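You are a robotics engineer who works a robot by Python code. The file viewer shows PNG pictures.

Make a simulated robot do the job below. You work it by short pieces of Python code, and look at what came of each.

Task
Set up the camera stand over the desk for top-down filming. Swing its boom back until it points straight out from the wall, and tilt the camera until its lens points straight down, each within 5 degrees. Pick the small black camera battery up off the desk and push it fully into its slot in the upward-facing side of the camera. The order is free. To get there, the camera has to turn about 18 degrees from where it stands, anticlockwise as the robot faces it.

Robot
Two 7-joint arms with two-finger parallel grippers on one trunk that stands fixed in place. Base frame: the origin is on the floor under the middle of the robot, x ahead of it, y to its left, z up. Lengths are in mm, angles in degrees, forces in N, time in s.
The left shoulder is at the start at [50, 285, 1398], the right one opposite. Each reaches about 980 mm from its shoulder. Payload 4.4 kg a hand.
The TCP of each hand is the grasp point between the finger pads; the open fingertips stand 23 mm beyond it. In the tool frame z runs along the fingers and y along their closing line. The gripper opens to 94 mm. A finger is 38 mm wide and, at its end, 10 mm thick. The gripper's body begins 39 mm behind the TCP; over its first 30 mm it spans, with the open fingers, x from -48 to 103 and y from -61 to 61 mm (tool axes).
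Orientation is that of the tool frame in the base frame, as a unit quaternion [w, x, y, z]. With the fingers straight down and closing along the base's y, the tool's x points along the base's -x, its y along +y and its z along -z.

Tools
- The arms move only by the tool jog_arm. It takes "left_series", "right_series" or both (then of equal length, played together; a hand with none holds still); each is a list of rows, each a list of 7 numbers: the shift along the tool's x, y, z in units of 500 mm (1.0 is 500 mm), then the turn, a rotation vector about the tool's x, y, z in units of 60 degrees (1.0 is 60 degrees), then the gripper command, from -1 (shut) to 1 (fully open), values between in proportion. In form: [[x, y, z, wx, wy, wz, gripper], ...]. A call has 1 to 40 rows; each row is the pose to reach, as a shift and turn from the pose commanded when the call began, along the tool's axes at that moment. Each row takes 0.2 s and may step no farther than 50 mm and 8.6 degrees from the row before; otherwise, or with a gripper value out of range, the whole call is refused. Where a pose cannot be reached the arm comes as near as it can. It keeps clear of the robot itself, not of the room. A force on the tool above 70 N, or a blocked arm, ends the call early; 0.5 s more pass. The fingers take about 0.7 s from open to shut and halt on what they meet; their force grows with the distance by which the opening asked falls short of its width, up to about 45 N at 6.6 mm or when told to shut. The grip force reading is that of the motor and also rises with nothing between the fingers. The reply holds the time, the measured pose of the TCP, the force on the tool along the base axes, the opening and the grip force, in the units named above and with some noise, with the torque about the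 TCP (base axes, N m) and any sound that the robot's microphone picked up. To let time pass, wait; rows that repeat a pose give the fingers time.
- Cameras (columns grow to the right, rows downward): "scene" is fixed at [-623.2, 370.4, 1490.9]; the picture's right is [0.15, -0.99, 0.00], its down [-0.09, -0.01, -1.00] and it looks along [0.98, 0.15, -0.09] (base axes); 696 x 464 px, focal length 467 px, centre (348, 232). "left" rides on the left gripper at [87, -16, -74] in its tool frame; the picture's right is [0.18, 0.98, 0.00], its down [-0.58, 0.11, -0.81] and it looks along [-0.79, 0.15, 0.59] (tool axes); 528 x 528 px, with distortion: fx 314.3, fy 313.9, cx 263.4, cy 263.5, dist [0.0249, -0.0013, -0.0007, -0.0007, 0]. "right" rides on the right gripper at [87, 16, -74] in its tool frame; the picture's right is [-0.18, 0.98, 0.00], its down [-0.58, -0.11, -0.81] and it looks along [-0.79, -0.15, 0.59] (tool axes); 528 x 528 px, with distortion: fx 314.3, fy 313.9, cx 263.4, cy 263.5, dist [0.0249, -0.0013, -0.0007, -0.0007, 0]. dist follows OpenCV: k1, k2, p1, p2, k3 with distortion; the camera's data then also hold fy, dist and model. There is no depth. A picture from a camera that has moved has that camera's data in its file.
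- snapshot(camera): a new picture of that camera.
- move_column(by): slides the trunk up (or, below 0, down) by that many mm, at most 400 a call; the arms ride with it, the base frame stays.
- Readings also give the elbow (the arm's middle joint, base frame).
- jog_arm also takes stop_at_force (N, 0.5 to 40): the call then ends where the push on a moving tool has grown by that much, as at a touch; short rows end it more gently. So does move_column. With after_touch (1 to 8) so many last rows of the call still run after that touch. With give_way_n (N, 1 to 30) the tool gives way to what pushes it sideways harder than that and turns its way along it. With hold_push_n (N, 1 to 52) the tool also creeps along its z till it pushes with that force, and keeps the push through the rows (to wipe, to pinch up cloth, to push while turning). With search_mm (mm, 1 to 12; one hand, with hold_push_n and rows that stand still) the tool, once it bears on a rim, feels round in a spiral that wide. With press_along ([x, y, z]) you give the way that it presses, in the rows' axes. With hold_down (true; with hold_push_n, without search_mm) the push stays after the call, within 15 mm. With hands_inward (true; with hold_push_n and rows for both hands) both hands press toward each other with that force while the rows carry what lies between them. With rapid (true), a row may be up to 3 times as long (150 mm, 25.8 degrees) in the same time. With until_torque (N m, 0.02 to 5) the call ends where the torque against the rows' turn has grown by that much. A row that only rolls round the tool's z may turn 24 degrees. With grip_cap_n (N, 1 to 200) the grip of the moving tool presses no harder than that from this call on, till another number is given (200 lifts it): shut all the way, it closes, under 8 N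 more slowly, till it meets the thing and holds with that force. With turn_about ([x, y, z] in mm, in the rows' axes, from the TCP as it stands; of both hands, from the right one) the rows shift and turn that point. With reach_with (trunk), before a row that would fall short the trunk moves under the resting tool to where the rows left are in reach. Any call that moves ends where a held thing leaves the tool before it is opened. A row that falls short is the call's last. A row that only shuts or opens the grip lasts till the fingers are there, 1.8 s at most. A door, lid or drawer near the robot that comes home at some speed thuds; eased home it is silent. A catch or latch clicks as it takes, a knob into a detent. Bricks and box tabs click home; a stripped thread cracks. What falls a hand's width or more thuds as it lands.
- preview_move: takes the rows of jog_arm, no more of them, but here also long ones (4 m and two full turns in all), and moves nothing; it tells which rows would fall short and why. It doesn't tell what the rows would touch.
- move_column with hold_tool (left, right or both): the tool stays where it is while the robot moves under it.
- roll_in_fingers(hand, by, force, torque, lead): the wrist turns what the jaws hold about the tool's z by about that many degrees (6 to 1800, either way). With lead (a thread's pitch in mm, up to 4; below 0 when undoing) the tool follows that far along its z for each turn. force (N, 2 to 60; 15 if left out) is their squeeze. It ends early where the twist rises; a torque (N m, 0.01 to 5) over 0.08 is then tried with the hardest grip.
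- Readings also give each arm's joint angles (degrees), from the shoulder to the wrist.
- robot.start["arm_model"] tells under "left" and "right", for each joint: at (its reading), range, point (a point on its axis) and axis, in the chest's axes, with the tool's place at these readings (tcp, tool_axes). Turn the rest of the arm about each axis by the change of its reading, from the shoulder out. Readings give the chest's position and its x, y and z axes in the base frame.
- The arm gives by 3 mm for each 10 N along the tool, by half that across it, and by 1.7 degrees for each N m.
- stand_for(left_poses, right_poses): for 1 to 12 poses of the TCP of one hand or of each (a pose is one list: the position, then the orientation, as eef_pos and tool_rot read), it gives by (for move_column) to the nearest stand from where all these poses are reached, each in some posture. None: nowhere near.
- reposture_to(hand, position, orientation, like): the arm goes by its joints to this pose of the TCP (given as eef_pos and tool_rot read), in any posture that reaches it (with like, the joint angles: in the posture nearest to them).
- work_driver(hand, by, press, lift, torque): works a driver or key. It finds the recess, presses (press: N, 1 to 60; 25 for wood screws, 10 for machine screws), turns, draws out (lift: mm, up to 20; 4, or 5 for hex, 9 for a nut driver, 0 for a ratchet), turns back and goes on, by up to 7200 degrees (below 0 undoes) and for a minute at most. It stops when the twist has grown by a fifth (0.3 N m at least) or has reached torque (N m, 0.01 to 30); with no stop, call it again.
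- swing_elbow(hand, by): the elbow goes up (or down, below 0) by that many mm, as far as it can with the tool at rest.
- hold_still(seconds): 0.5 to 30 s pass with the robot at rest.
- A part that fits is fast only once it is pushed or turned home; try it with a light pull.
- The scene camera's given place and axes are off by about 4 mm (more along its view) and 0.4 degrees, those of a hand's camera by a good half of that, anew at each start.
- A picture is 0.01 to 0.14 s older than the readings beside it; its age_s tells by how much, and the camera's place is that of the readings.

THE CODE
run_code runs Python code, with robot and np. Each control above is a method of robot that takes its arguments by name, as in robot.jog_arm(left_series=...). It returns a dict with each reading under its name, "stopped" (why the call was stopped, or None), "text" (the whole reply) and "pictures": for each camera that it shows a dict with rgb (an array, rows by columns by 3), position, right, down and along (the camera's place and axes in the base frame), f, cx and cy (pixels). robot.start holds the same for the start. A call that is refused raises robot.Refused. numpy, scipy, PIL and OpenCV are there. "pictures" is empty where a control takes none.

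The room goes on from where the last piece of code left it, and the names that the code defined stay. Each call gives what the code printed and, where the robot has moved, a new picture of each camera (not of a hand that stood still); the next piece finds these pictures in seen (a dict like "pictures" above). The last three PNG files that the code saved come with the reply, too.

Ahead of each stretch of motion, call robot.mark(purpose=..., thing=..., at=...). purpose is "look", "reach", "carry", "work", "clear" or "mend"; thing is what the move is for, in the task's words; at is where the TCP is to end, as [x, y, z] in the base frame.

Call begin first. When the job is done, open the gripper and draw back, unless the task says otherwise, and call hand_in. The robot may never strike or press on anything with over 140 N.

Request:
begin()

```text
The code runs in /workdir/runs/start0.
time_s: 0.0
left_eef_pos: [354.1, 370.3, 1775.9]
left_tool_rot: [0.0, 0.0, 1.0, 0.0]
left_wrist_force: [-0.1, 0.0, 0.1]
left_torque: [-0.01, -0.02, 0.0]
left_finger_gap: 93.9
left_gripper_force: 0.0
left_joint angles: [6.3, 145.9, 30.4, 86.6, -28.0, 115.2, -154.8]
left_elbow: [28.8, 513.0, 1753.5]
right_eef_pos: [350.5, 54.5, 1690.1]
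right_tool_rot: [-0.001, 0.0, 1.0, 0.001]
right_wrist_force: [-0.8, 0.0, 0.9]
right_torque: [0.01, -0.04, -0.03]
right_finger_gap: 93.9
right_gripper_force: 0.1
right_joint angles: [129.0, 5.0, -66.8, 83.3, -50.1, 115.2, -84.0]
right_elbow: [372.1, -304.0, 1671.3]
trunk travel left (down, up): [-478.0, 86.0]
chest position: [-0.6, 0.4, 1397.6]
chest axes: [[1.0, 0.0, 0.0], [0.0, 1.0, 0.0], [0.0, 0.0, 1.0]]
at 0 s; pictures: scene, right, left
```

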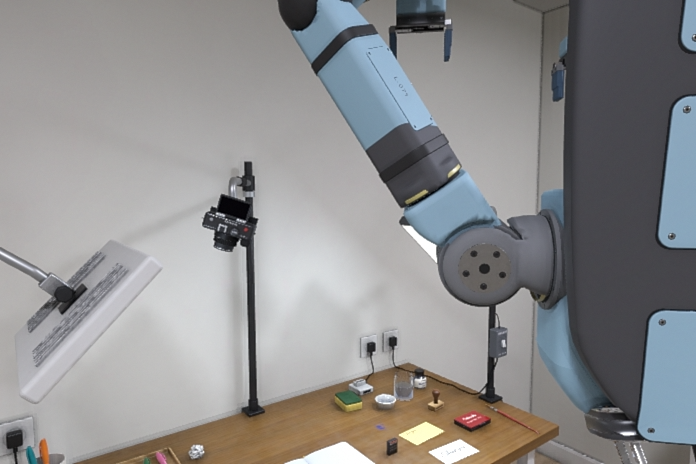

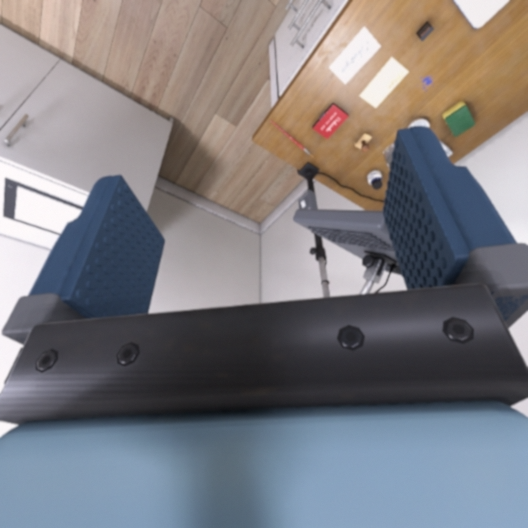

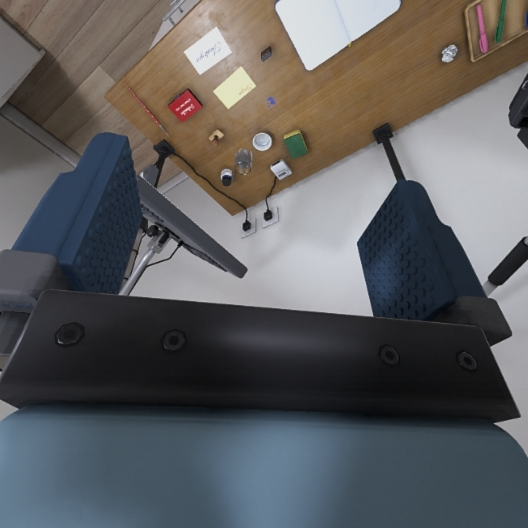

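```python
from PIL import Image
import json
st=robot.start
print(st.keys())
for k,v in st['pictures'].items():
    print(k,{a:(b if a!='rgb' else b.shape) for a,b in v.items()})
print(st['arm_model'])
print(st['text'])
def crop(pic,box,s,name):
    im=Image.fromarray(pic['rgb']).crop(box)
    im=im.resize((im.width*s,im.height*s),Image.BICUBIC); im.save(name)
P0=st['pictures']
crop(P0['scene'],(180,150,290,270),8,'a.png')
crop(P0['scene'],(230,330,570,464),4,'b.png')
crop(P0['left'],(100,0,528,260),3,'c.png')
```

```text
dict_keys(['stopped', 'text', 'time_s', 'left_eef_pos', 'left_tool_rot', 'left_wrist_force', 'left_torque', 'left_finger_gap', 'left_gripper_force', 'left_joint angles', 'left_elbow', 'right_eef_pos', 'right_tool_rot', 'right_wrist_force', 'right_torque', 'right_finger_gap', 'right_gripper_force', 'right_joint angles', 'right_elbow', 'trunk travel left (down, up)', 'chest position', 'chest axes', 'pictures', 'arm_model'])
scene {'position': array([-623.2,  370.4, 1490.9]), 'right': array([ 0.1465, -0.9892,  0.    ]), 'down': array([-0.0906, -0.0134, -0.9958]), 'along': array([ 0.985 ,  0.1459, -0.0916]), 'f': 466.9, 'cx': 348.0, 'cy': 232.0, 'age_s': 0.017, 'rgb': (464, 696, 3)}
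right {'position': array([ 262.4,   69.3, 1762.2]), 'right': array([0.1843, 0.9828, 0.0024]), 'down': array([ 0.5811, -0.111 ,  0.8062]), 'along': array([ 0.7926, -0.1471, -0.5916]), 'f': 314.3, 'cx': 263.4, 'cy': 263.5, 'fy': 313.9, 'dist': array([ 0.0249, -0.0013, -0.0007, -0.0007,  0.    ]), 'model': 'radial', 'age_s': 0.023, 'rgb': (528, 528, 3)}
left {'position': array([ 265.7,  353.2, 1848.8]), 'right': array([-1.829e-01,  9.832e-01, -1.000e-04]), 'down': array([0.5812, 0.1081, 0.8066]), 'along': array([ 0.793 ,  0.1474, -0.5911]), 'f': 314.3, 'cx': 263.4, 'cy': 263.5, 'fy': 313.9, 'dist': array([ 0.0249, -0.0013, -0.0007, -0.0007,  0.    ]), 'model': 'radial', 'age_s': 0.048, 'rgb': (528, 528, 3)}
{'left': {'at': [6.34, 145.9, 30.41, 86.62, -28.0, 115.16, -154.83], 'range': [[-66.0, 170.0], [-23.0, 147.0], [-147.0, 147.0], [2.0, 144.0], [-164.0, 164.0], [-115.0, 115.0], [-172.0, 172.0]], 'point': [[50.0, 209.4, 0.0], [50.0, 285.0, 0.0], [38.5, 355.6, 103.7], [28.1, 512.1, 353.2], [130.1, 474.4, 423.6], [352.9, 369.6, 539.2], [352.9, 369.6, 484.2]], 'axis': [[0.0, -1.0, 0.0], [0.9939, 0.0, 0.1104], [0.0914, -0.5606, -0.823], [0.5565, 0.7141, -0.4247], [-0.819, 0.3854, -0.4251], [0.4257, 0.9049, 0.0003], [-0.0001, -0.0003, 1.0]], 'slides': [False, False, False, False, False, False, False], 'tcp': [352.9, 369.7, 377.2], 'tool_axes': [[-1.0, 0.0003, -0.0001], [0.0003, 1.0, 0.0003], [0.0001, 0.0003, -1.0]]}, 'right': {'at': [128.96, 4.98, -66.78, 83.31, -50.1, 115.16, -83.97], 'range': [[-66.0, 170.0], [-23.0, 147.0], [-147.0, 147.0], [2.0, 144.0], [-164.0, 164.0], [-115.0, 115.0], [-172.0, 172.0]], 'point': [[50.0, -209.4, 0.0], [50.0, -285.0, 0.0], [147.6, -295.9, 78.9], [371.7, -303.1, 270.2], [375.4, -191.9, 336.5], [349.7, 52.7, 452.7], [349.7, 52.8, 397.7]], 'axis':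 [[0.0, -1.0, 0.0], [0.6287, 0.0, -0.7776], [0.7747, -0.0868, 0.6263], [-0.6044, -0.3928, 0.6931], [-0.0944, 0.8992, 0.4273], [-0.9946, -0.1041, -0.0007], [0.0004, 0.0024, -1.0]], 'slides': [False, False, False, False, False, False, False], 'tcp': [349.8, 53.1, 290.7], 'tool_axes': [[-1.0, 0.001, -0.0004], [0.001, 1.0, 0.0024], [0.0004, 0.0024, -1.0]]}}
time_s: 0.0
left_eef_pos: [354.1, 370.3, 1775.9]
left_tool_rot: [0.0, 0.0, 1.0, 0.0]
left_wrist_force: [-0.1, 0.0, 0.1]
left_torque: [-0.01, -0.02, 0.0]
left_finger_gap: 93.9
left_gripper_force: 0.0
left_joint angles: [6.3, 145.9, 30.4, 86.6, -28.0, 115.2, -154.8]
left_elbow: [28.8, 513.0, 1753.5]
right_eef_pos: [350.5, 54.5, 1690.1]
right_tool_rot: [-0.001, 0.0, 1.0, 0.001]
right_wrist_force: [-0.8, 0.0, 0.9]
right_torque: [0.01, -0.04, -0.03]
right_finger_gap: 93.9
right_gripper_force: 0.1
right_joint angles: [129.0, 5.0, -66.8, 83.3, -50.1, 115.2, -84.0]
right_elbow: [372.1, -304.0, 1671.3]
trunk travel left (down, up): [-478.0, 86.0]
chest position: [-0.6, 0.4, 1397.6]
chest axes: [[1.0, 0.0, 0.0], [0.0, 1.0, 0.0], [0.0, 0.0, 1.0]]
at 0 s; pictures: a.png, b.png, c.png
```

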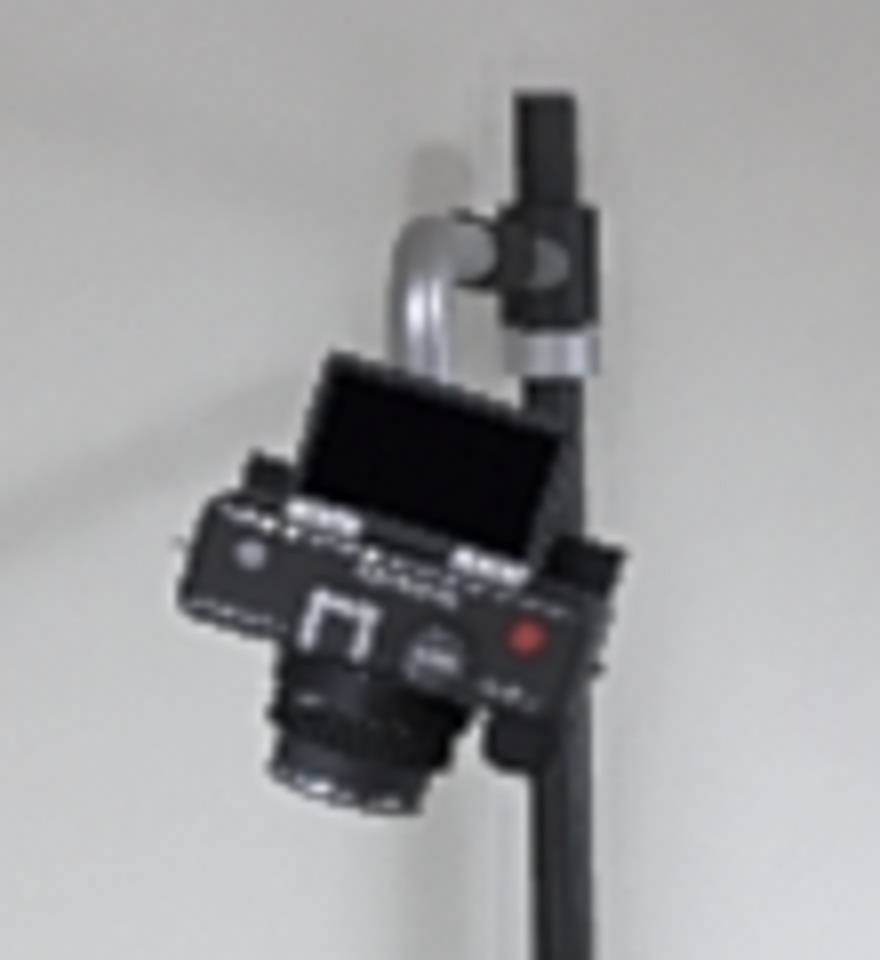

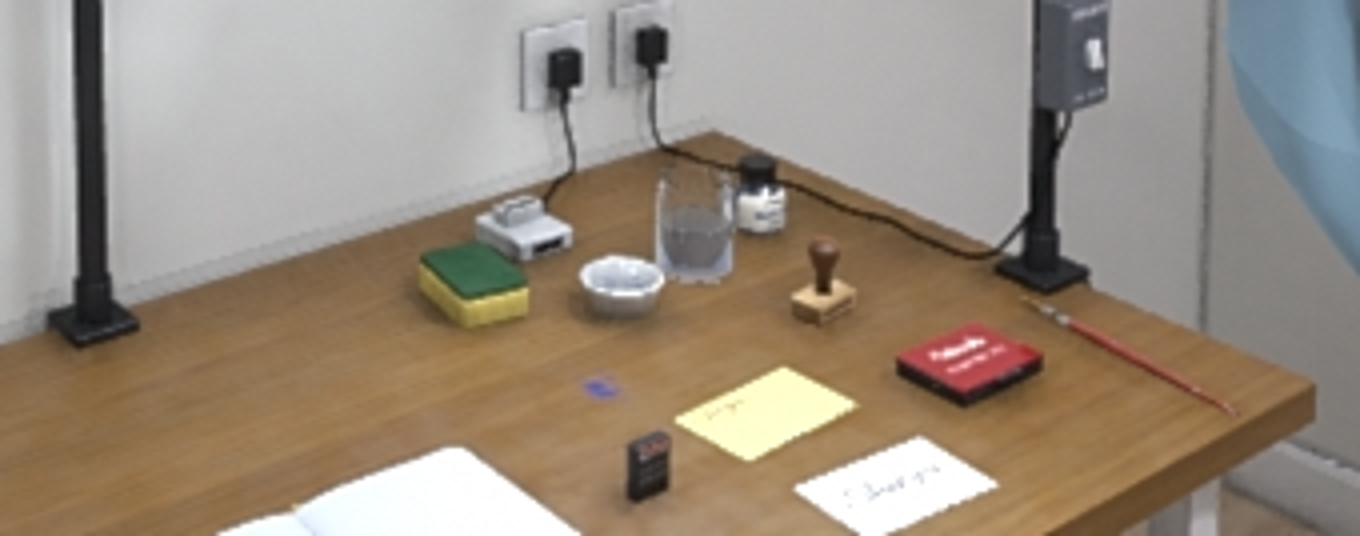

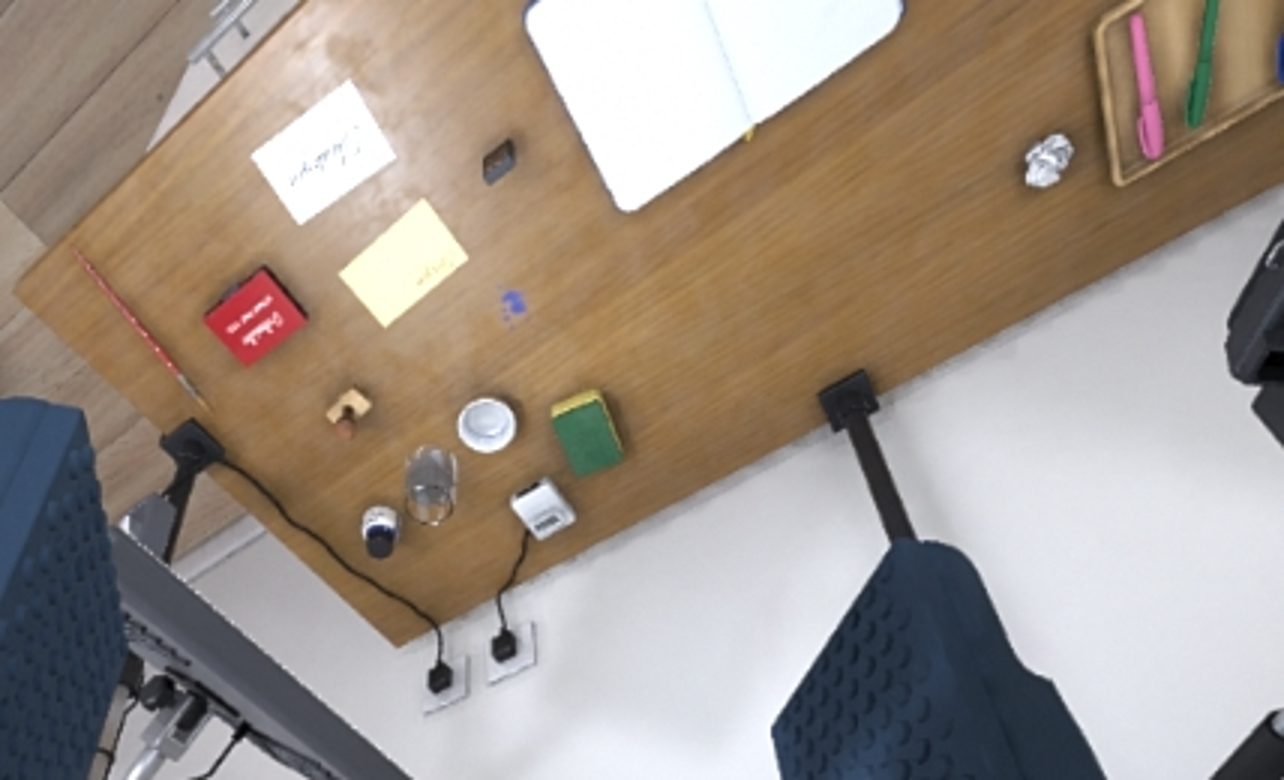

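```python
import cv2
from scipy.spatial.transform import Rotation as Rot
np.set_printoptions(precision=2,suppress=True,linewidth=150)
def KD(p):
    K=np.array([[p['f'],0,p['cx']],[0,p.get('fy',p['f']),p['cy']],[0,0,1.]])
    return K,np.array(p.get('dist',np.zeros(5)),float)
def RC(p):
    M=np.array([p['right'],p['down'],p['along']],float)
    U,S,Vt=np.linalg.svd(M); return U@Vt
def ray(p,u,v):
    K,D=KD(p)
    x=cv2.undistortPoints(np.array([[[u,v]]],float),K,D)[0,0]
    d=RC(p).T@np.array([x[0],x[1],1]); return np.array(p['position'],float),d/np.linalg.norm(d)
def proj(p,X):
    K,D=KD(p); X=np.atleast_2d(np.array(X,float))
    Xc=(X-np.array(p['position']))@RC(p).T
    return cv2.projectPoints(Xc,np.zeros(3),np.zeros(3),K,D)[0][:,0]
def tri(*obs):
    A=np.zeros((3,3));b=np.zeros(3);R=[]
    for p,u,v in obs:
        o,d=ray(p,u,v);M=np.eye(3)-np.outer(d,d);A+=M;b+=M@o;R.append((o,M))
    X=np.linalg.solve(A,b)
    return X,np.array([np.linalg.norm(M@(X-o)) for o,M in R])
def onz(p,u,v,z):
    o,d=ray(p,u,v);return o+d*(z-o[2])/d[2]
S,L,R=P0['scene'],P0['left'],P0['right']
def s(x,y):return (S,230+x/4-.5,330+y/4-.5)
def l(x,y):return (L,100+x/3-.5,y/3-.5)
pts={'corner back':(s(716,131),l(399,647)),'corner front':(s(1315,385),l(14,291)),
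'yellow1':(s(785,367),l(387,327)),'yellow2':(s(858,404),l(339,274)),'yellow3':(s(750,460),l(424,198)),'yellow4':(s(675,420),l(469,258)),
'white1':(s(920,436),l(301,225)),'white2':(s(997,484),l(251,156)),'white4':(s(795,489),l(397,158)),
'polebase':(s(93,315),l(849,400)),'bat':(s(648,467),l(499,161)),'blue':(s(600,388),l(514,303))}
for k,v in pts.items(): print(k,*tri(*v))
crop(R,(240,0,528,300),4,'a.png')
crop(L,(430,0,528,320),4,'b.png')
crop(S,(0,130,420,464),3,'c.png')
```

```text
corner back [1394.84  403.03  729.49] [3.82 3.82]
corner front [905.78 -89.29 729.11] [0.66 0.66]
yellow1 [862.29 335.47 734.64] [2.13 2.13]
yellow2 [812.6  277.97 733.84] [0.48 0.48]
yellow3 [717.08 362.64 734.61] [1.12 1.12]
yellow4 [768.39 419.98 733.33] [0.93 0.93]
white1 [768.08 234.53 735.54] [0.81 0.81]
white2 [712.3  183.62 733.87] [0.24 0.24]
white4 [686.03 330.45 732.81] [1.24 1.24]
polebase [843.16 916.4  746.69] [0.46 0.46]
bat [661.2  434.39 754.8 ] [0.14 0.14]
blue [807.29 480.42 734.07] [0.07 0.07]
at 0 s; pictures: a.png, b.png, c.png
```

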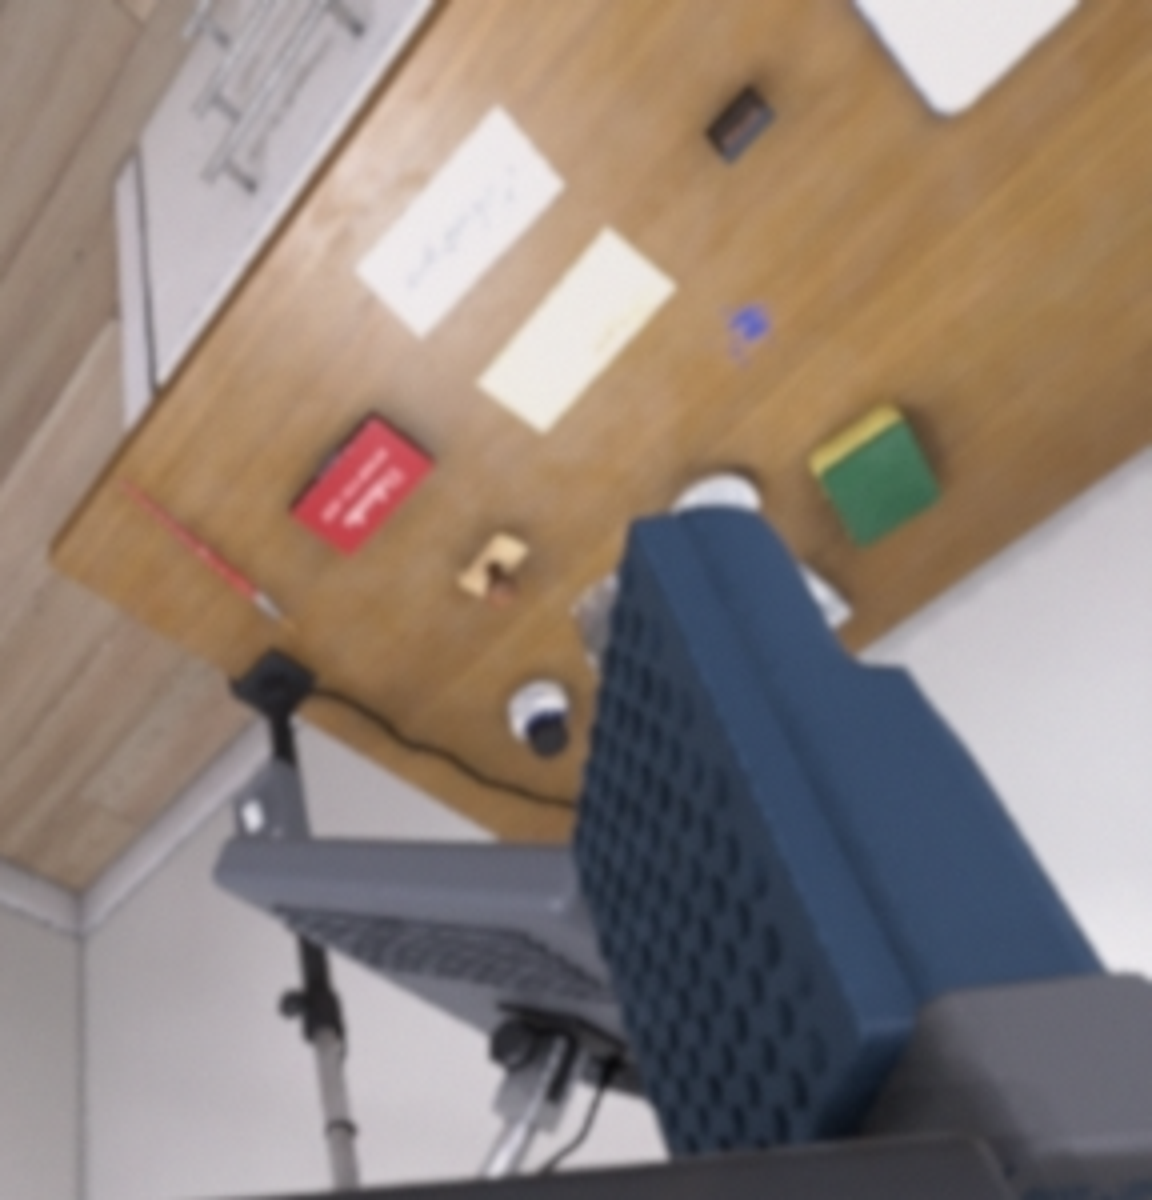

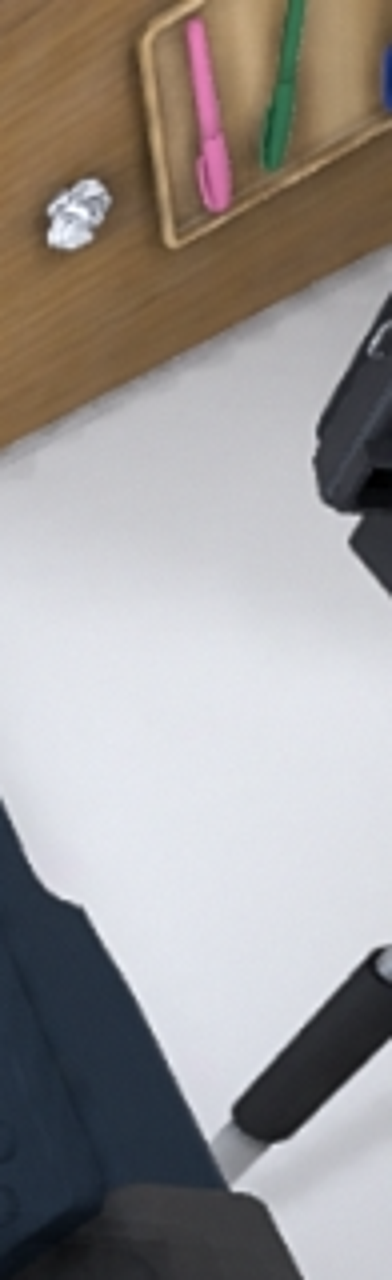

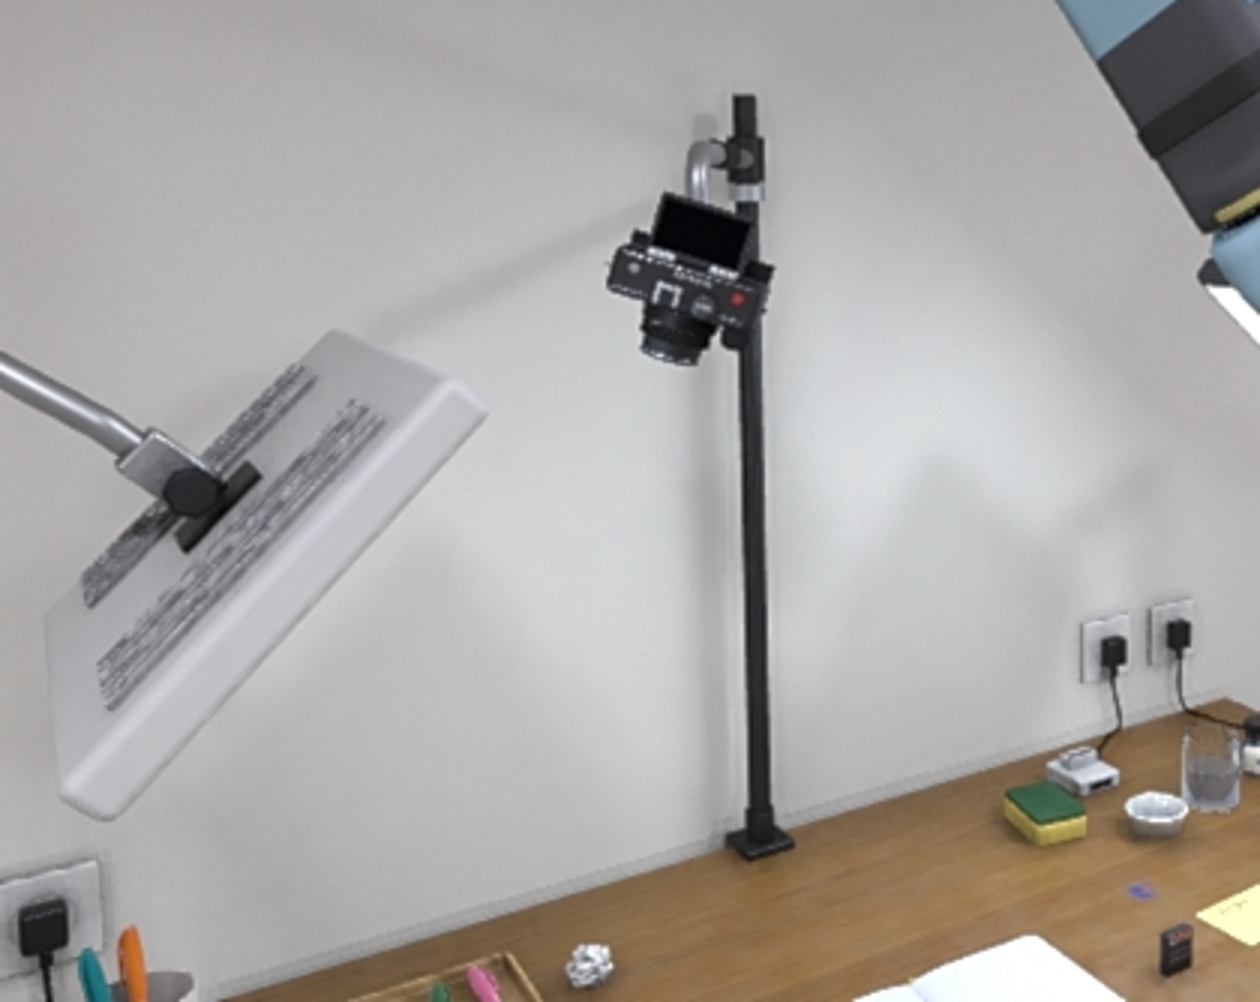

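```python
def r(x,y):return (R,240+x/4-.5,y/4-.5)
for k,v in {'corner front':(s(1315,385),l(14,291),r(50,553)),
'yellow1':(s(785,367),l(387,327),r(543,434)),'yellow2':(s(858,404),l(339,274),r(476,383)),'yellow3':(s(750,460),l(424,198),r(607,227)),'yellow4':(s(675,420),l(469,258),r(677,287)),
'white1':(s(920,436),l(301,225),r(421,338)),'white2':(s(997,484),l(251,156),r(355,268)),'white4':(s(795,489),l(397,158),r(566,185)),
'bat':(s(648,467),l(499,161),r(740,124)),'blue':(s(600,388),l(514,303),r(748,324))}.items(): print(k,*tri(*v))
def edge(p,a,b,n=40,w=4):
    g=p['rgb'].astype(float); g=g[...,0]-g[...,2]
    from scipy.ndimage import map_coordinates
    a=np.array(a,float);b=np.array(b,float);t=(b-a)/np.linalg.norm(b-a);nn=np.array([-t[1],t[0]])
    out=[]
    for q in np.linspace(a,b,n):
        ss=np.arange(-w,w+.01,.25);pp=q+ss[:,None]*nn
        val=map_coordinates(g,[pp[:,1],pp[:,0]],order=1);d=np.abs(np.gradient(val))**2
        out.append(q+nn*(ss*d).sum()/d.sum())
    return np.array(out)
def fitline(p,e,z=733):
    X=np.array([onz(p,u,v,z) for u,v in e])[:,:2];c=X.mean(0);U,Sg,Vt=np.linalg.svd(X-c)
    return c,np.degrees(np.arctan2(Vt[0,1],Vt[0,0]))%180,Sg[1]/np.sqrt(len(X))
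print('back L',fitline(L,np.vstack([edge(L,l(540,577)[1:],l(810,435)[1:]),edge(L,l(890,393)[1:],l(1270,193)[1:])])))
print('front L',fitline(L,edge(L,l(160,145)[1:],l(290,12)[1:])))
print('back S',fitline(S,np.vstack([edge(S,(85,460),(235,415)),edge(S,(270,405),(345,383))])))
print('back R',fitline(R,edge(R,r(880,645)[1:],r(1140,452)[1:])))
print('front R',fitline(R,edge(R,r(170,390)[1:],r(440,10)[1:])))
for p,u,v in [(S,248,161.5),(S,248.5,183),(S,249,194),(S,253,400)]:
    o,d=ray(p,u,v); t=np.dot(np.array([843,916])-o[:2],d[:2])/np.dot(d[:2],d[:2]); print(o+d*t)
```

```text
corner front [895.25 -86.45 733.79] [0.75 6.87 7.3 ]
yellow1 [860.64 335.08 734.98] [1.75 2.87 1.88]
yellow2 [809.13 278.04 735.41] [0.41 2.5  2.63]
yellow3 [714.08 362.91 736.45] [1.37 2.27 2.05]
yellow4 [765.76 420.19 735.  ] [1.26 1.82 1.69]
white1 [765.4  234.45 736.6 ] [0.61 2.29 2.38]
white2 [707.6  184.38 736.49] [0.14 3.41 3.42]
white4 [682.32 330.92 735.19] [1.6  2.78 2.58]
bat [658.94 434.67 756.45] [0.62 1.59 1.59]
blue [804.59 479.87 735.  ] [0.53 2.06 2.49]
back L (array([863.86, 933.38]), np.float64(135.1181790167852), np.float64(0.3770309059192103))
front L (array([650.67, 157.8 ]), np.float64(135.21640467528889), np.float64(0.20017574777848032))
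back S (array([836.46, 951.43]), np.float64(134.9453122760354), np.float64(1.9910214599075713))
back R (array([1045.5 ,  744.51]), np.float64(134.53630297268015), np.float64(0.37732314328235944))
front R (array([654.61, 142.31]), np.float64(134.8231053312243), np.float64(0.5251144816197219))
[ 843.09  915.76 1579.98]
[ 843.18  915.51 1510.56]
[ 843.5   914.66 1474.81]
[843.51 914.62 775.7 ]
at 0 s; pictures: none, as the robot has not moved
```

```python
for z in (1505,1510,1515):
    a=onz(L,430+257/4-.5,1125/4-.5,z);b=onz(L,430+392/4-.5,965/4-.5,z);c=onz(L,430+225/4-.5,1165/4-.5,z)
    for q in (c,a,b):
        d=q[:2]-np.array([843,915.5]);print(z,q,np.linalg.norm(d),np.degrees(np.arctan2(d[1],d[0]))%360)
o,d=ray(S,180+422/8-.5,150+320/8-.5)
for t in range(1000,1300,50):
    q=o+d*t;dd=q[:2]-np.array([843,915.5]);print(t,q,np.linalg.norm(dd),np.degrees(np.arctan2(dd[1],dd[0]))%360)
print(tri((S,180+625/8-.5,150+555/8-.5),(L,430+365/4-.5,540/4-.5)))
print(tri((S,180+525/8-.5,150+770/8-.5),(L,430+320/4-.5,470/4-.5)))
im=Image.fromarray(np.clip((L['rgb']/255.)**0.55*255,0,255).astype(np.uint8)).crop((468,50,528,170)).resize((600,1200),Image.BICUBIC);im.save('a.png')
# average several scene pictures
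sn=[robot.snapshot(camera='scene')['pictures']['scene']['rgb'].astype(float) for i in range(8)]
Savg=np.mean(sn,0)
Image.fromarray(np.clip((Savg/255.)**0.55*255,0,255).astype(np.uint8)).crop((190,155,280,265)).resize((990,1210),Image.LANCZOS).save('b.png')
Image.fromarray(np.clip((Savg/255.)**0.7*255,0,255).astype(np.uint8)).crop((372,427,412,464)).resize((800,740),Image.LANCZOS).save('c.png')
```

```text
1505 [ 737.    910.16 1505.  ] 106.13827127179363 182.8839964751799
1505 [ 700.74  897.37 1505.  ] 143.41534761542428 187.2634203372026
1505 [ 584.07  858.92 1505.  ] 265.03663145978703 192.32732283988102
1510 [ 730.14  902.06 1510.  ] 113.6555479439201 186.7913824759425
1510 [ 694.41  889.45 1510.  ] 150.85687721848018 189.94222811645344
1510 [ 579.44  851.56 1510.  ] 271.2011235141885 193.63659049328396
1515 [ 723.29  893.96 1515.  ] 121.6347687156985 190.20032880224207
1515 [ 688.08  881.54 1515.  ] 158.59683082435672 192.3644493891979
1515 [ 574.81  844.21 1515.  ] 277.50089494222703 194.8870413654459
1000 [ 302.05  749.75 1489.98] 565.7708703470474 197.03568588968886
1050 [ 348.32  768.72 1489.94] 516.001593894809 196.52693784410266
1100 [ 394.58  787.68 1489.89] 466.2816829551419 195.90963585399658
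1150 [ 440.84  806.65 1489.84] 416.62881154061273 195.14508935011045
1200 [ 487.1   825.62 1489.8 ] 367.07018557869236 194.17388401397298
1250 [ 533.37  844.58 1489.75] 317.64991966719583 192.90000966423938
(array([ 456.06,  756.97, 1424.23]), array([7.97, 7.97]))
(array([ 464.67,  789.18, 1354.19]), array([3.06, 3.06]))
at 0 s; pictures: a.png, b.png, c.png
```

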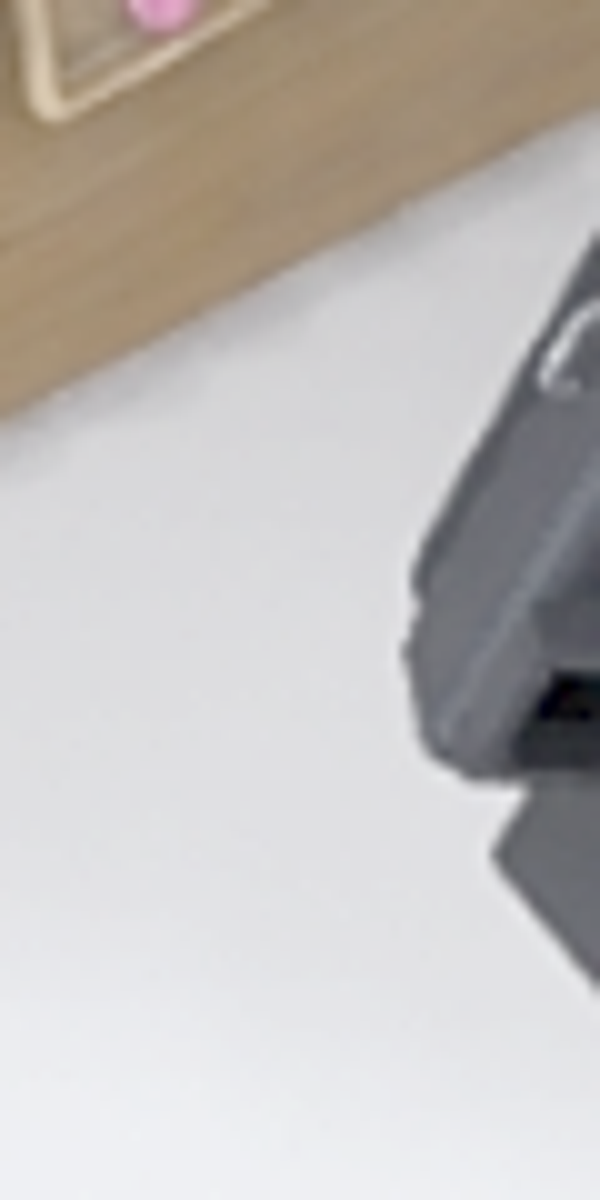

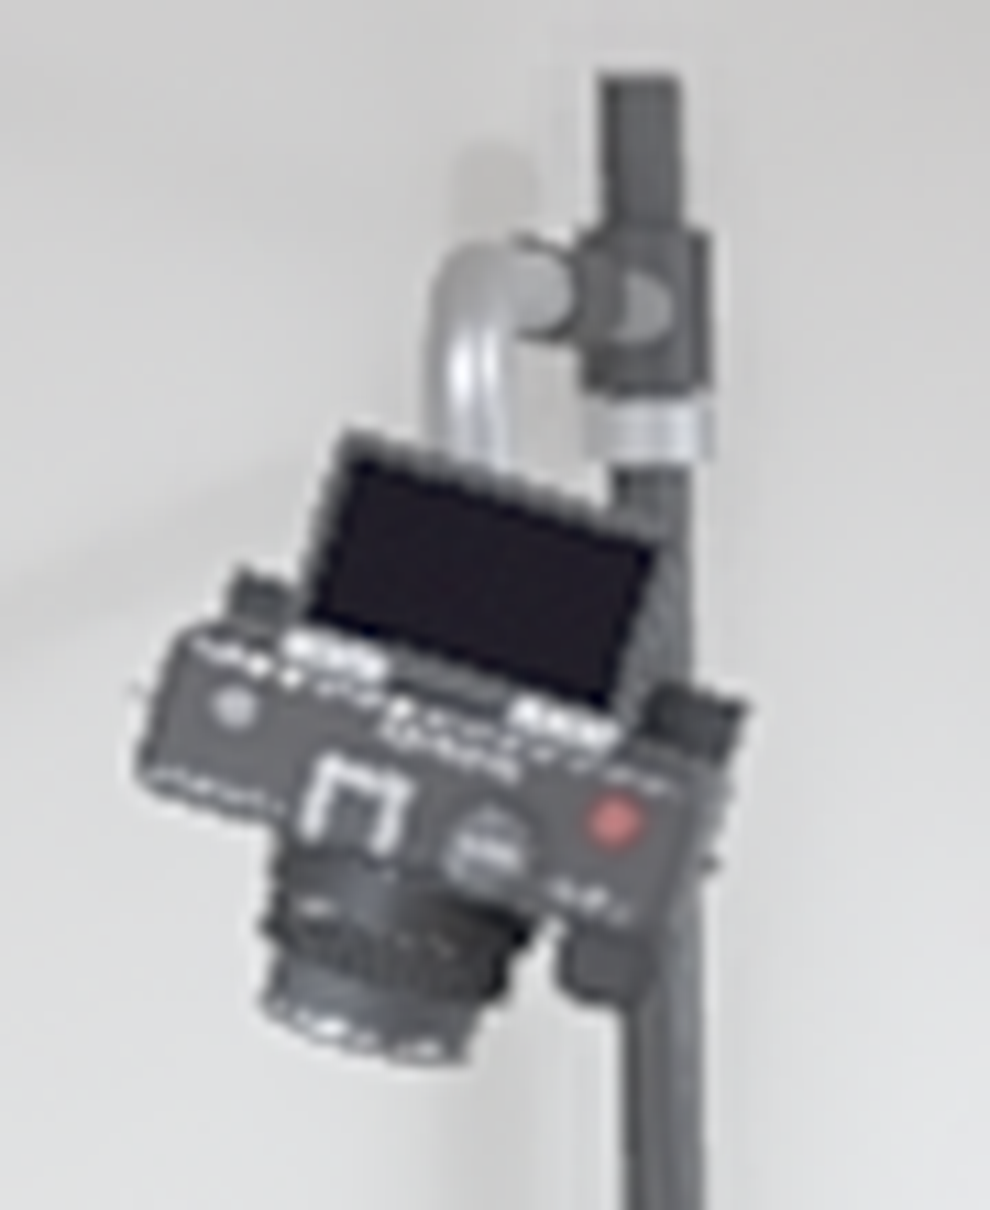

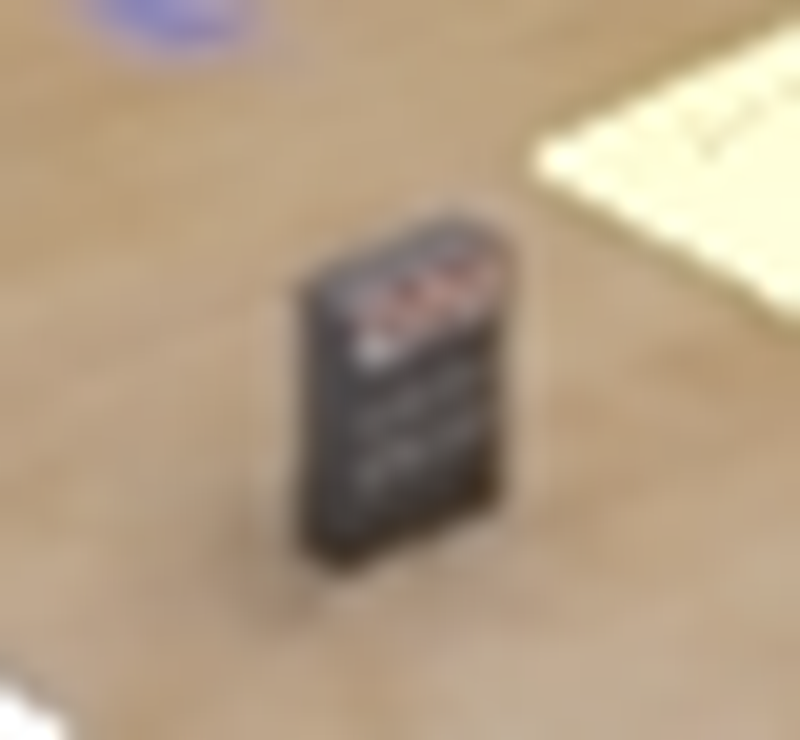

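```python
from scipy.optimize import least_squares
from scipy.spatial.transform import Slerp
AM=st['arm_model']['left']
def fk(q,chest=(-0.6,0.4,1397.6),full=False):
    Rm=np.eye(3);t=np.zeros(3);pts=[]
    for i in range(7):
        a=np.array(AM['axis'][i]);a=a/np.linalg.norm(a);p=np.array(AM['point'][i])
        pts.append(Rm@p+t+chest)
        Ri=Rot.from_rotvec(a*np.radians(q[i]-AM['at'][i])).as_matrix()
        t=Rm@(p-Ri@p)+t;Rm=Rm@Ri
    P=Rm@np.array(AM['tcp'])+t+chest;T=Rm@np.array(AM['tool_axes']).T
    return (P,T,np.array(pts)) if full else (P,T)
lo,hi=np.array(AM['range']).T
def ik(P,T,q0,chest=(-0.6,0.4,1397.6),w=0.02):
    def f(q):
        p,t=fk(q,chest);return np.r_[p-P,Rot.from_matrix(t@T.T).as_rotvec()*400,w*(q-q0)]
    r_=least_squares(f,np.clip(q0,lo+.5,hi-.5),bounds=(lo-.2,hi+.2));return r_.x,np.linalg.norm(r_.fun[:6])
def quat(T):
    x=Rot.from_matrix(T).as_quat();return [x[3],x[0],x[1],x[2]]
def mat(q):return Rot.from_quat([q[1],q[2],q[3],q[0]]).as_matrix()
def dirv(az):return np.array([np.cos(np.radians(az)),np.sin(np.radians(az)),0])
Z=np.array([0,0,1.])
def frame(z,x):
    z=np.array(z,float);z/=np.linalg.norm(z);x=np.array(x,float);x=x-z*(x@z);x/=np.linalg.norm(x);return np.c_[x,np.cross(z,x),z]
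POLE=np.array([843,915.5,0])
print(fk(AM['at'],full=True))
print('--- vertical, hand camera on robot side')
for rr in (240,260):
  for az in (196,225):
    for tilt in (0,8):
        P=POLE+dirv(az)*rr+Z*1517;T=frame(-Z*np.cos(np.radians(tilt))-dirv(az)*np.sin(np.radians(tilt)),dirv(az))
        for dz in (0,80):
            q,e=ik(P,T,np.array(AM['at']),(-0.6,0.4,1397.6+dz));print(rr,az,tilt,dz,q.round(),round(e,1))
print('--- tilted, camera on far side')
for az in (196,225):
    for tilt in (30,45):
        P=POLE+dirv(az)*230+Z*1517;T=frame(-Z*np.cos(np.radians(tilt))-dirv(az)*np.sin(np.radians(tilt)),-dirv(az))
        q,e=ik(P,T,np.array([50,110,30,50,-28,70,20.]));print(az,tilt,q.round(),round(e,1),fk(q,full=True)[2][3])
# left lamp rays
for uv in [(111,240),(161,267),(35,402),(16,335),(64,294)]:
    o,d=ray(S,*uv)
    print(uv,[ (o+d*t).round() for t in (800,950,1100,1250)])
print('right lamp',tri((S,401,220),(L,243,277)))
```

```text
(array([ 352.3,  370.1, 1774.8]), array([[-1.,  0.,  0.],
       [ 0.,  1.,  0.],
       [-0.,  0., -1.]]), array([[  49.4,  209.8, 1397.6],
       [  49.4,  285.4, 1397.6],
       [  37.9,  356. , 1501.3],
       [  27.5,  512.5, 1750.8],
       [ 129.5,  474.8, 1821.2],
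       [ 352.3,  370. , 1936.8],
       [ 352.3,  370. , 1881.8]]))
--- vertical, hand camera on robot side
240 196 0 0 [ -56.  116.   75.   50.  -90.  109. -172.] 100.5
240 196 0 80 [ -63.  113.   76.   53.  -90.  103. -172.] 86.1
240 196 8 0 [ -53.  114.   72.   53.  -90.  101. -172.] 88.4
240 196 8 80 [ -60.  111.   73.   56.  -90.   96. -172.] 74.3
240 225 0 0 [ -63.  145.   21.    6.  -37.  107. -170.] 3.6
240 225 0 80 [ -55.  139.   18.   31.  -38.   92. -161.] 0.0
240 225 8 0 [ -49.  141.   17.   29.  -41.   91. -161.] 0.0
240 225 8 80 [ -47.  137.   15.   42.  -43.   81. -157.] 0.0
260 196 0 0 [ -54.  114.   75.   52.  -90.  110. -172.] 90.5
260 196 0 80 [ -61.  111.   76.   56.  -90.  104. -172.] 76.5
260 196 8 0 [ -51.  113.   72.   55.  -90.  103. -172.] 79.1
260 196 8 80 [ -58.  109.   72.   59.  -90.   97. -172.] 65.6
260 225 0 0 [ -50.  141.   18.   27.  -39.  100. -162.] 0.0
260 225 0 80 [ -48.  137.   16.   41.  -40.   89. -157.] 0.0
260 225 8 0 [ -42.  139.   15.   40.  -43.   88. -157.] 0.0
260 225 8 80 [ -42.  136.   14.   50.  -45.   79. -153.] 0.0
--- tilted, camera on far side
196 30 [-34. 126.  15.  42. -45.  68. -15.] 0.0 [ 208.37  619.88 1596.74]
196 45 [-24. 120.  13.  55. -52.  50. -10.] 0.0 [ 154.3   645.29 1588.07]
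225 30 [-35. 139.   8.  53. -53.  63.  31.] 0.0 [ 246.38  559.8  1648.01]
225 45 [-28. 139.   3.  65. -68.  46.  45.] 0.0 [ 215.61  562.61 1666.55]
(111, 240) [array([  25.,  832., 1413.]), array([ 147.,  919., 1399.]), array([ 268., 1006., 1384.]), array([ 390., 1092., 1370.])]
(161, 267) [array([  58.,  771., 1368.]), array([ 186.,  846., 1345.]), array([ 314.,  922., 1322.]), array([ 441.,  997., 1298.])]
(35, 402) [array([ -80.,  882., 1202.]), array([  22.,  978., 1148.]), array([ 124., 1074., 1094.]), array([ 225., 1170., 1040.])]
(16, 335) [array([ -71.,  913., 1291.]), array([  33., 1015., 1254.]), array([ 136., 1117., 1216.]), array([ 240., 1219., 1179.])]
(64, 294) [array([ -23.,  877., 1339.]), array([  90.,  972., 1310.]), array([ 202., 1067., 1282.]), array([ 315., 1162., 1253.])]
right lamp (array([ 953.62,  425.05, 1387.4 ]), array([1.34, 1.34]))
at 0 s; pictures: none, as the robot has not moved
```

```python
cur=dict(st)
def pose(rd=None):
    rd=rd or cur;return np.array(rd['left_eef_pos'],float),mat(rd['left_tool_rot'])
def torows(path,base=None):
    P0_,T0_=base or pose();rows=[];prev=np.zeros(3)
    for P,T,g in path:
        rv=Rot.from_matrix(T0_.T@T).as_rotvec();a=np.linalg.norm(rv)
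        if a>1e-6:
            alt=rv/a*(a-2*np.pi)
            if np.linalg.norm(alt-prev)<np.linalg.norm(rv-prev):rv=alt
        prev=rv
        rows.append([*map(float,T0_.T@(P-P0_)/500),*map(float,np.degrees(rv)/60),float(g)])
    return rows
def sample(fn,mm=42,deg=7.5,ease=True):
    ss=np.linspace(0,1,401);pp=[fn(x) for x in ss]
    c=[0]
    for a,b in zip(pp,pp[1:]):
        c.append(c[-1]+max(np.linalg.norm(a[0]-b[0])/mm,np.degrees(Rot.from_matrix(a[1].T@b[1]).magnitude())/deg,1e-9))
    c=np.array(c);n=int(np.ceil(c[-1]))
    if ease:
        n=max(n+2,3);w=np.ones(n);w[0]=w[-1]=.35
        if n>3:w[1]=w[-2]=.75
    else: n=max(n,1);w=np.ones(n)
    return [fn(float(np.interp(x,c,ss))) for x in np.cumsum(w)/w.sum()*c[-1]]
def show(rd):
    print({k:rd[k] for k in rd if k.startswith('left') or k in('stopped','time_s','chest position')})
    extra=[l_ for l_ in rd['text'].split('\n') if not l_.startswith(('left_','right_','time_s','chest','trunk'))]
    print(extra)
def go(path,base=None,**kw):
    global cur
    rd=robot.jog_arm(left_series=torows(path,base),**kw);cur=rd;show(rd);return rd
def gap(mm):return mm/94*2-1
def rz(a):return Rot.from_rotvec(Z*np.radians(a)).as_matrix()
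def rax(ax,a):return Rot.from_rotvec(np.array(ax)/np.linalg.norm(ax)*np.radians(a)).as_matrix()
def boomT(az,tilt):return frame(-Z*np.cos(np.radians(tilt))-dirv(az)*np.sin(np.radians(tilt)),-dirv(az))
Pa,Ta=pose()
W1=np.array([440,765,1625.])
def f1(x):
    P=Pa+(W1-Pa)*x;P[2]=Pa[2]+(W1[2]-Pa[2])*x**1.3
    return P,rax(dirv(196+90),35*min(1,x*1.3))@rz(196*x)@Ta,1.0
path=sample(f1);print(len(path),path[-1][1],boomT(196,35))
q=np.array(AM['at'])
for P,T,g in path[::3]+path[-1:]:
    q,e=ik(P,T,q);print(q.round(),round(e,1),fk(q,full=True)[2][3].round())
print(robot.preview_move(left_series=torows(path))['text'])
```

```text
29 [[ 0.79  0.28  0.55]
 [ 0.23 -0.96  0.16]
 [ 0.57 -0.   -0.82]] [[ 0.79  0.28  0.55]
 [ 0.23 -0.96  0.16]
 [ 0.57  0.   -0.82]]
[   7.  146.   30.   86.  -29.  115. -153.] 0.0 [  26.  512. 1751.]
[  10.  146.   22.   87.  -32.  110. -141.] 0.0 [   7.  513. 1749.]
[  13.  147.   14.   88.  -35.  103. -126.] 0.0 [ -12.  513. 1746.]
[  16.  147.    6.   89.  -37.   96. -111.] 0.0 [ -28.  511. 1744.]
[ 18. 147.  -1.  90. -38.  88. -95.] 0.0 [ -38.  513. 1740.]
[ 19. 147.  -7.  90. -39.  80. -78.] 0.0 [ -44.  515. 1737.]
[ 19. 147. -14.  90. -38.  71. -62.] 0.0 [ -46.  517. 1735.]
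[ 18. 147. -20.  89. -36.  62. -47.] 0.0 [ -42.  519. 1735.]
[ 14. 147. -25.  85. -31.  59. -32.] 0.0 [ -19.  522. 1738.]
[ 10. 146. -29.  81. -26.  57. -18.] 0.0 [   6.  529. 1737.]
[ 10. 146. -30.  80. -25.  57. -17.] 0.0 [  10.  530. 1737.]
every row is in reach
at 0 s; pictures: scene
```

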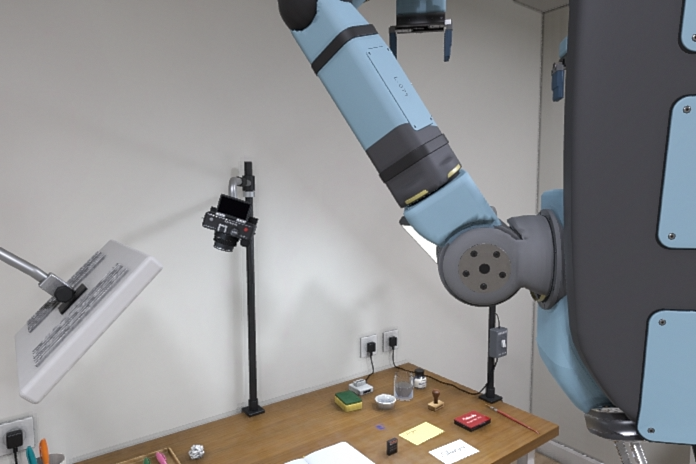

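```python
W1=np.array([425,757,1620.])
path=sample(f1)
robot.mark(purpose="reach",thing="boom of the camera stand",at=W1.tolist())
rd=go(path)
```

```text
{'stopped': None, 'time_s': 6.2, 'left_eef_pos': [424.1, 756.3, 1621.0], 'left_tool_rot': [-0.039, 0.945, 0.132, 0.297], 'left_wrist_force': [-0.8, -0.2, 0.0], 'left_torque': [0.01, -0.05, 0.0], 'left_finger_gap': 93.9, 'left_gripper_force': 0.1, 'left_joint angles': [22.3, 130.2, -16.7, 83.5, -53.5, 68.1, -0.1], 'left_elbow': [-32.9, 609.2, 1653.6], "left joints allow a turn about the tool's z of": [180.0, -180.0], 'chest position': [-0.6, 0.4, 1397.8]}
["left joints allow a turn about the tool's z of: [180.0, -180.0]"]
at 6 s; pictures: scene, left
```

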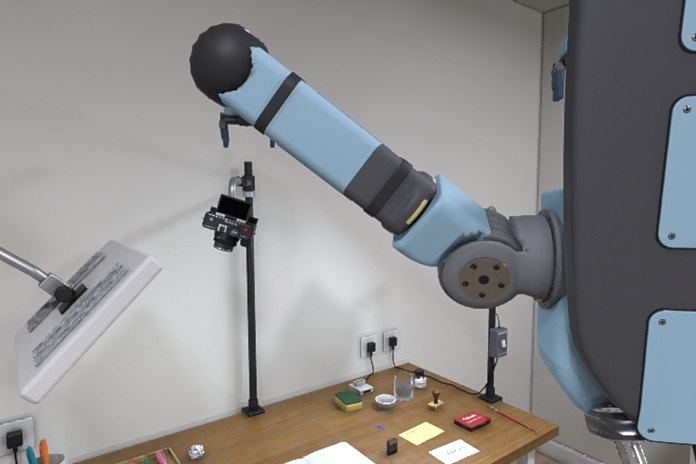

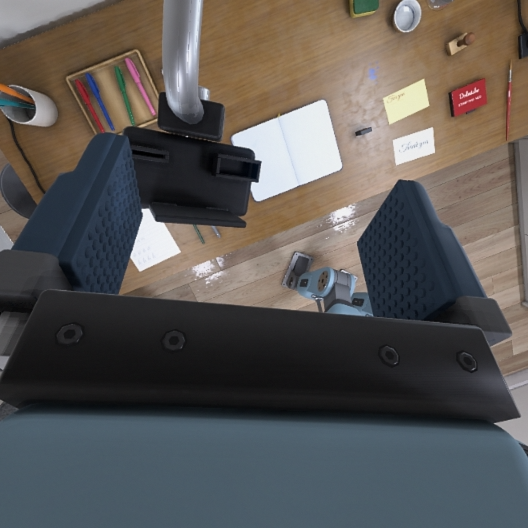

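```python
L1=seen['left'];S1=seen['scene']
def avg(cam='left',n=5):
    ps=[robot.snapshot(camera=cam)['pictures'][cam] for i in range(n)]
    p=dict(ps[0]);p['rgb']=np.mean([x['rgb'].astype(float) for x in ps],0)
    for k in('position','right','down','along'):p[k]=np.mean([x[k] for x in ps],0)
    return p
def crop(pic,box,s,name,gam=0.6,pts=None,lines=None):
    im=Image.fromarray(np.clip((pic['rgb']/255.)**gam*255,0,255).astype(np.uint8)).crop(box)
    im=im.resize((im.width*s,im.height*s),Image.BICUBIC)
    from PIL import ImageDraw
    d=ImageDraw.Draw(im)
    cv=lambda uv:((uv[0]+.5-box[0])*s,(uv[1]+.5-box[1])*s)
    if pts is not None:
        for uv in proj(pic,pts):
            x,y=cv(uv);d.ellipse((x-3,y-3,x+3,y+3),outline=(255,0,0))
    if lines is not None:
        for ln in lines: d.line([cv(uv) for uv in proj(pic,ln)],fill=(0,255,0),width=1)
    im.save(name)
    return lambda x,y:(pic,box[0]+x/s-.5,box[1]+y/s-.5)
L1=avg()
print({k:v for k,v in L1.items() if k!='rgb'})
c1=crop(L1,(110,70,280,240),7,'a.png',0.5)
c1b=crop(L1,(335,110,395,155),14,'b.png',0.7)
```

```text
{'position': array([ 445.7,  780.8, 1731.7]), 'right': array([ 0.41, -0.9 ,  0.11]), 'down': array([-0.87, -0.36,  0.33]), 'along': array([-0.26, -0.23, -0.94]), 'f': 314.3, 'cx': 263.4, 'cy': 263.5, 'fy': 313.9, 'dist': array([ 0.02, -0.  , -0.  , -0.  ,  0.  ]), 'model': 'radial', 'age_s': 0.021}
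at 6 s; pictures: a.png, b.png
```

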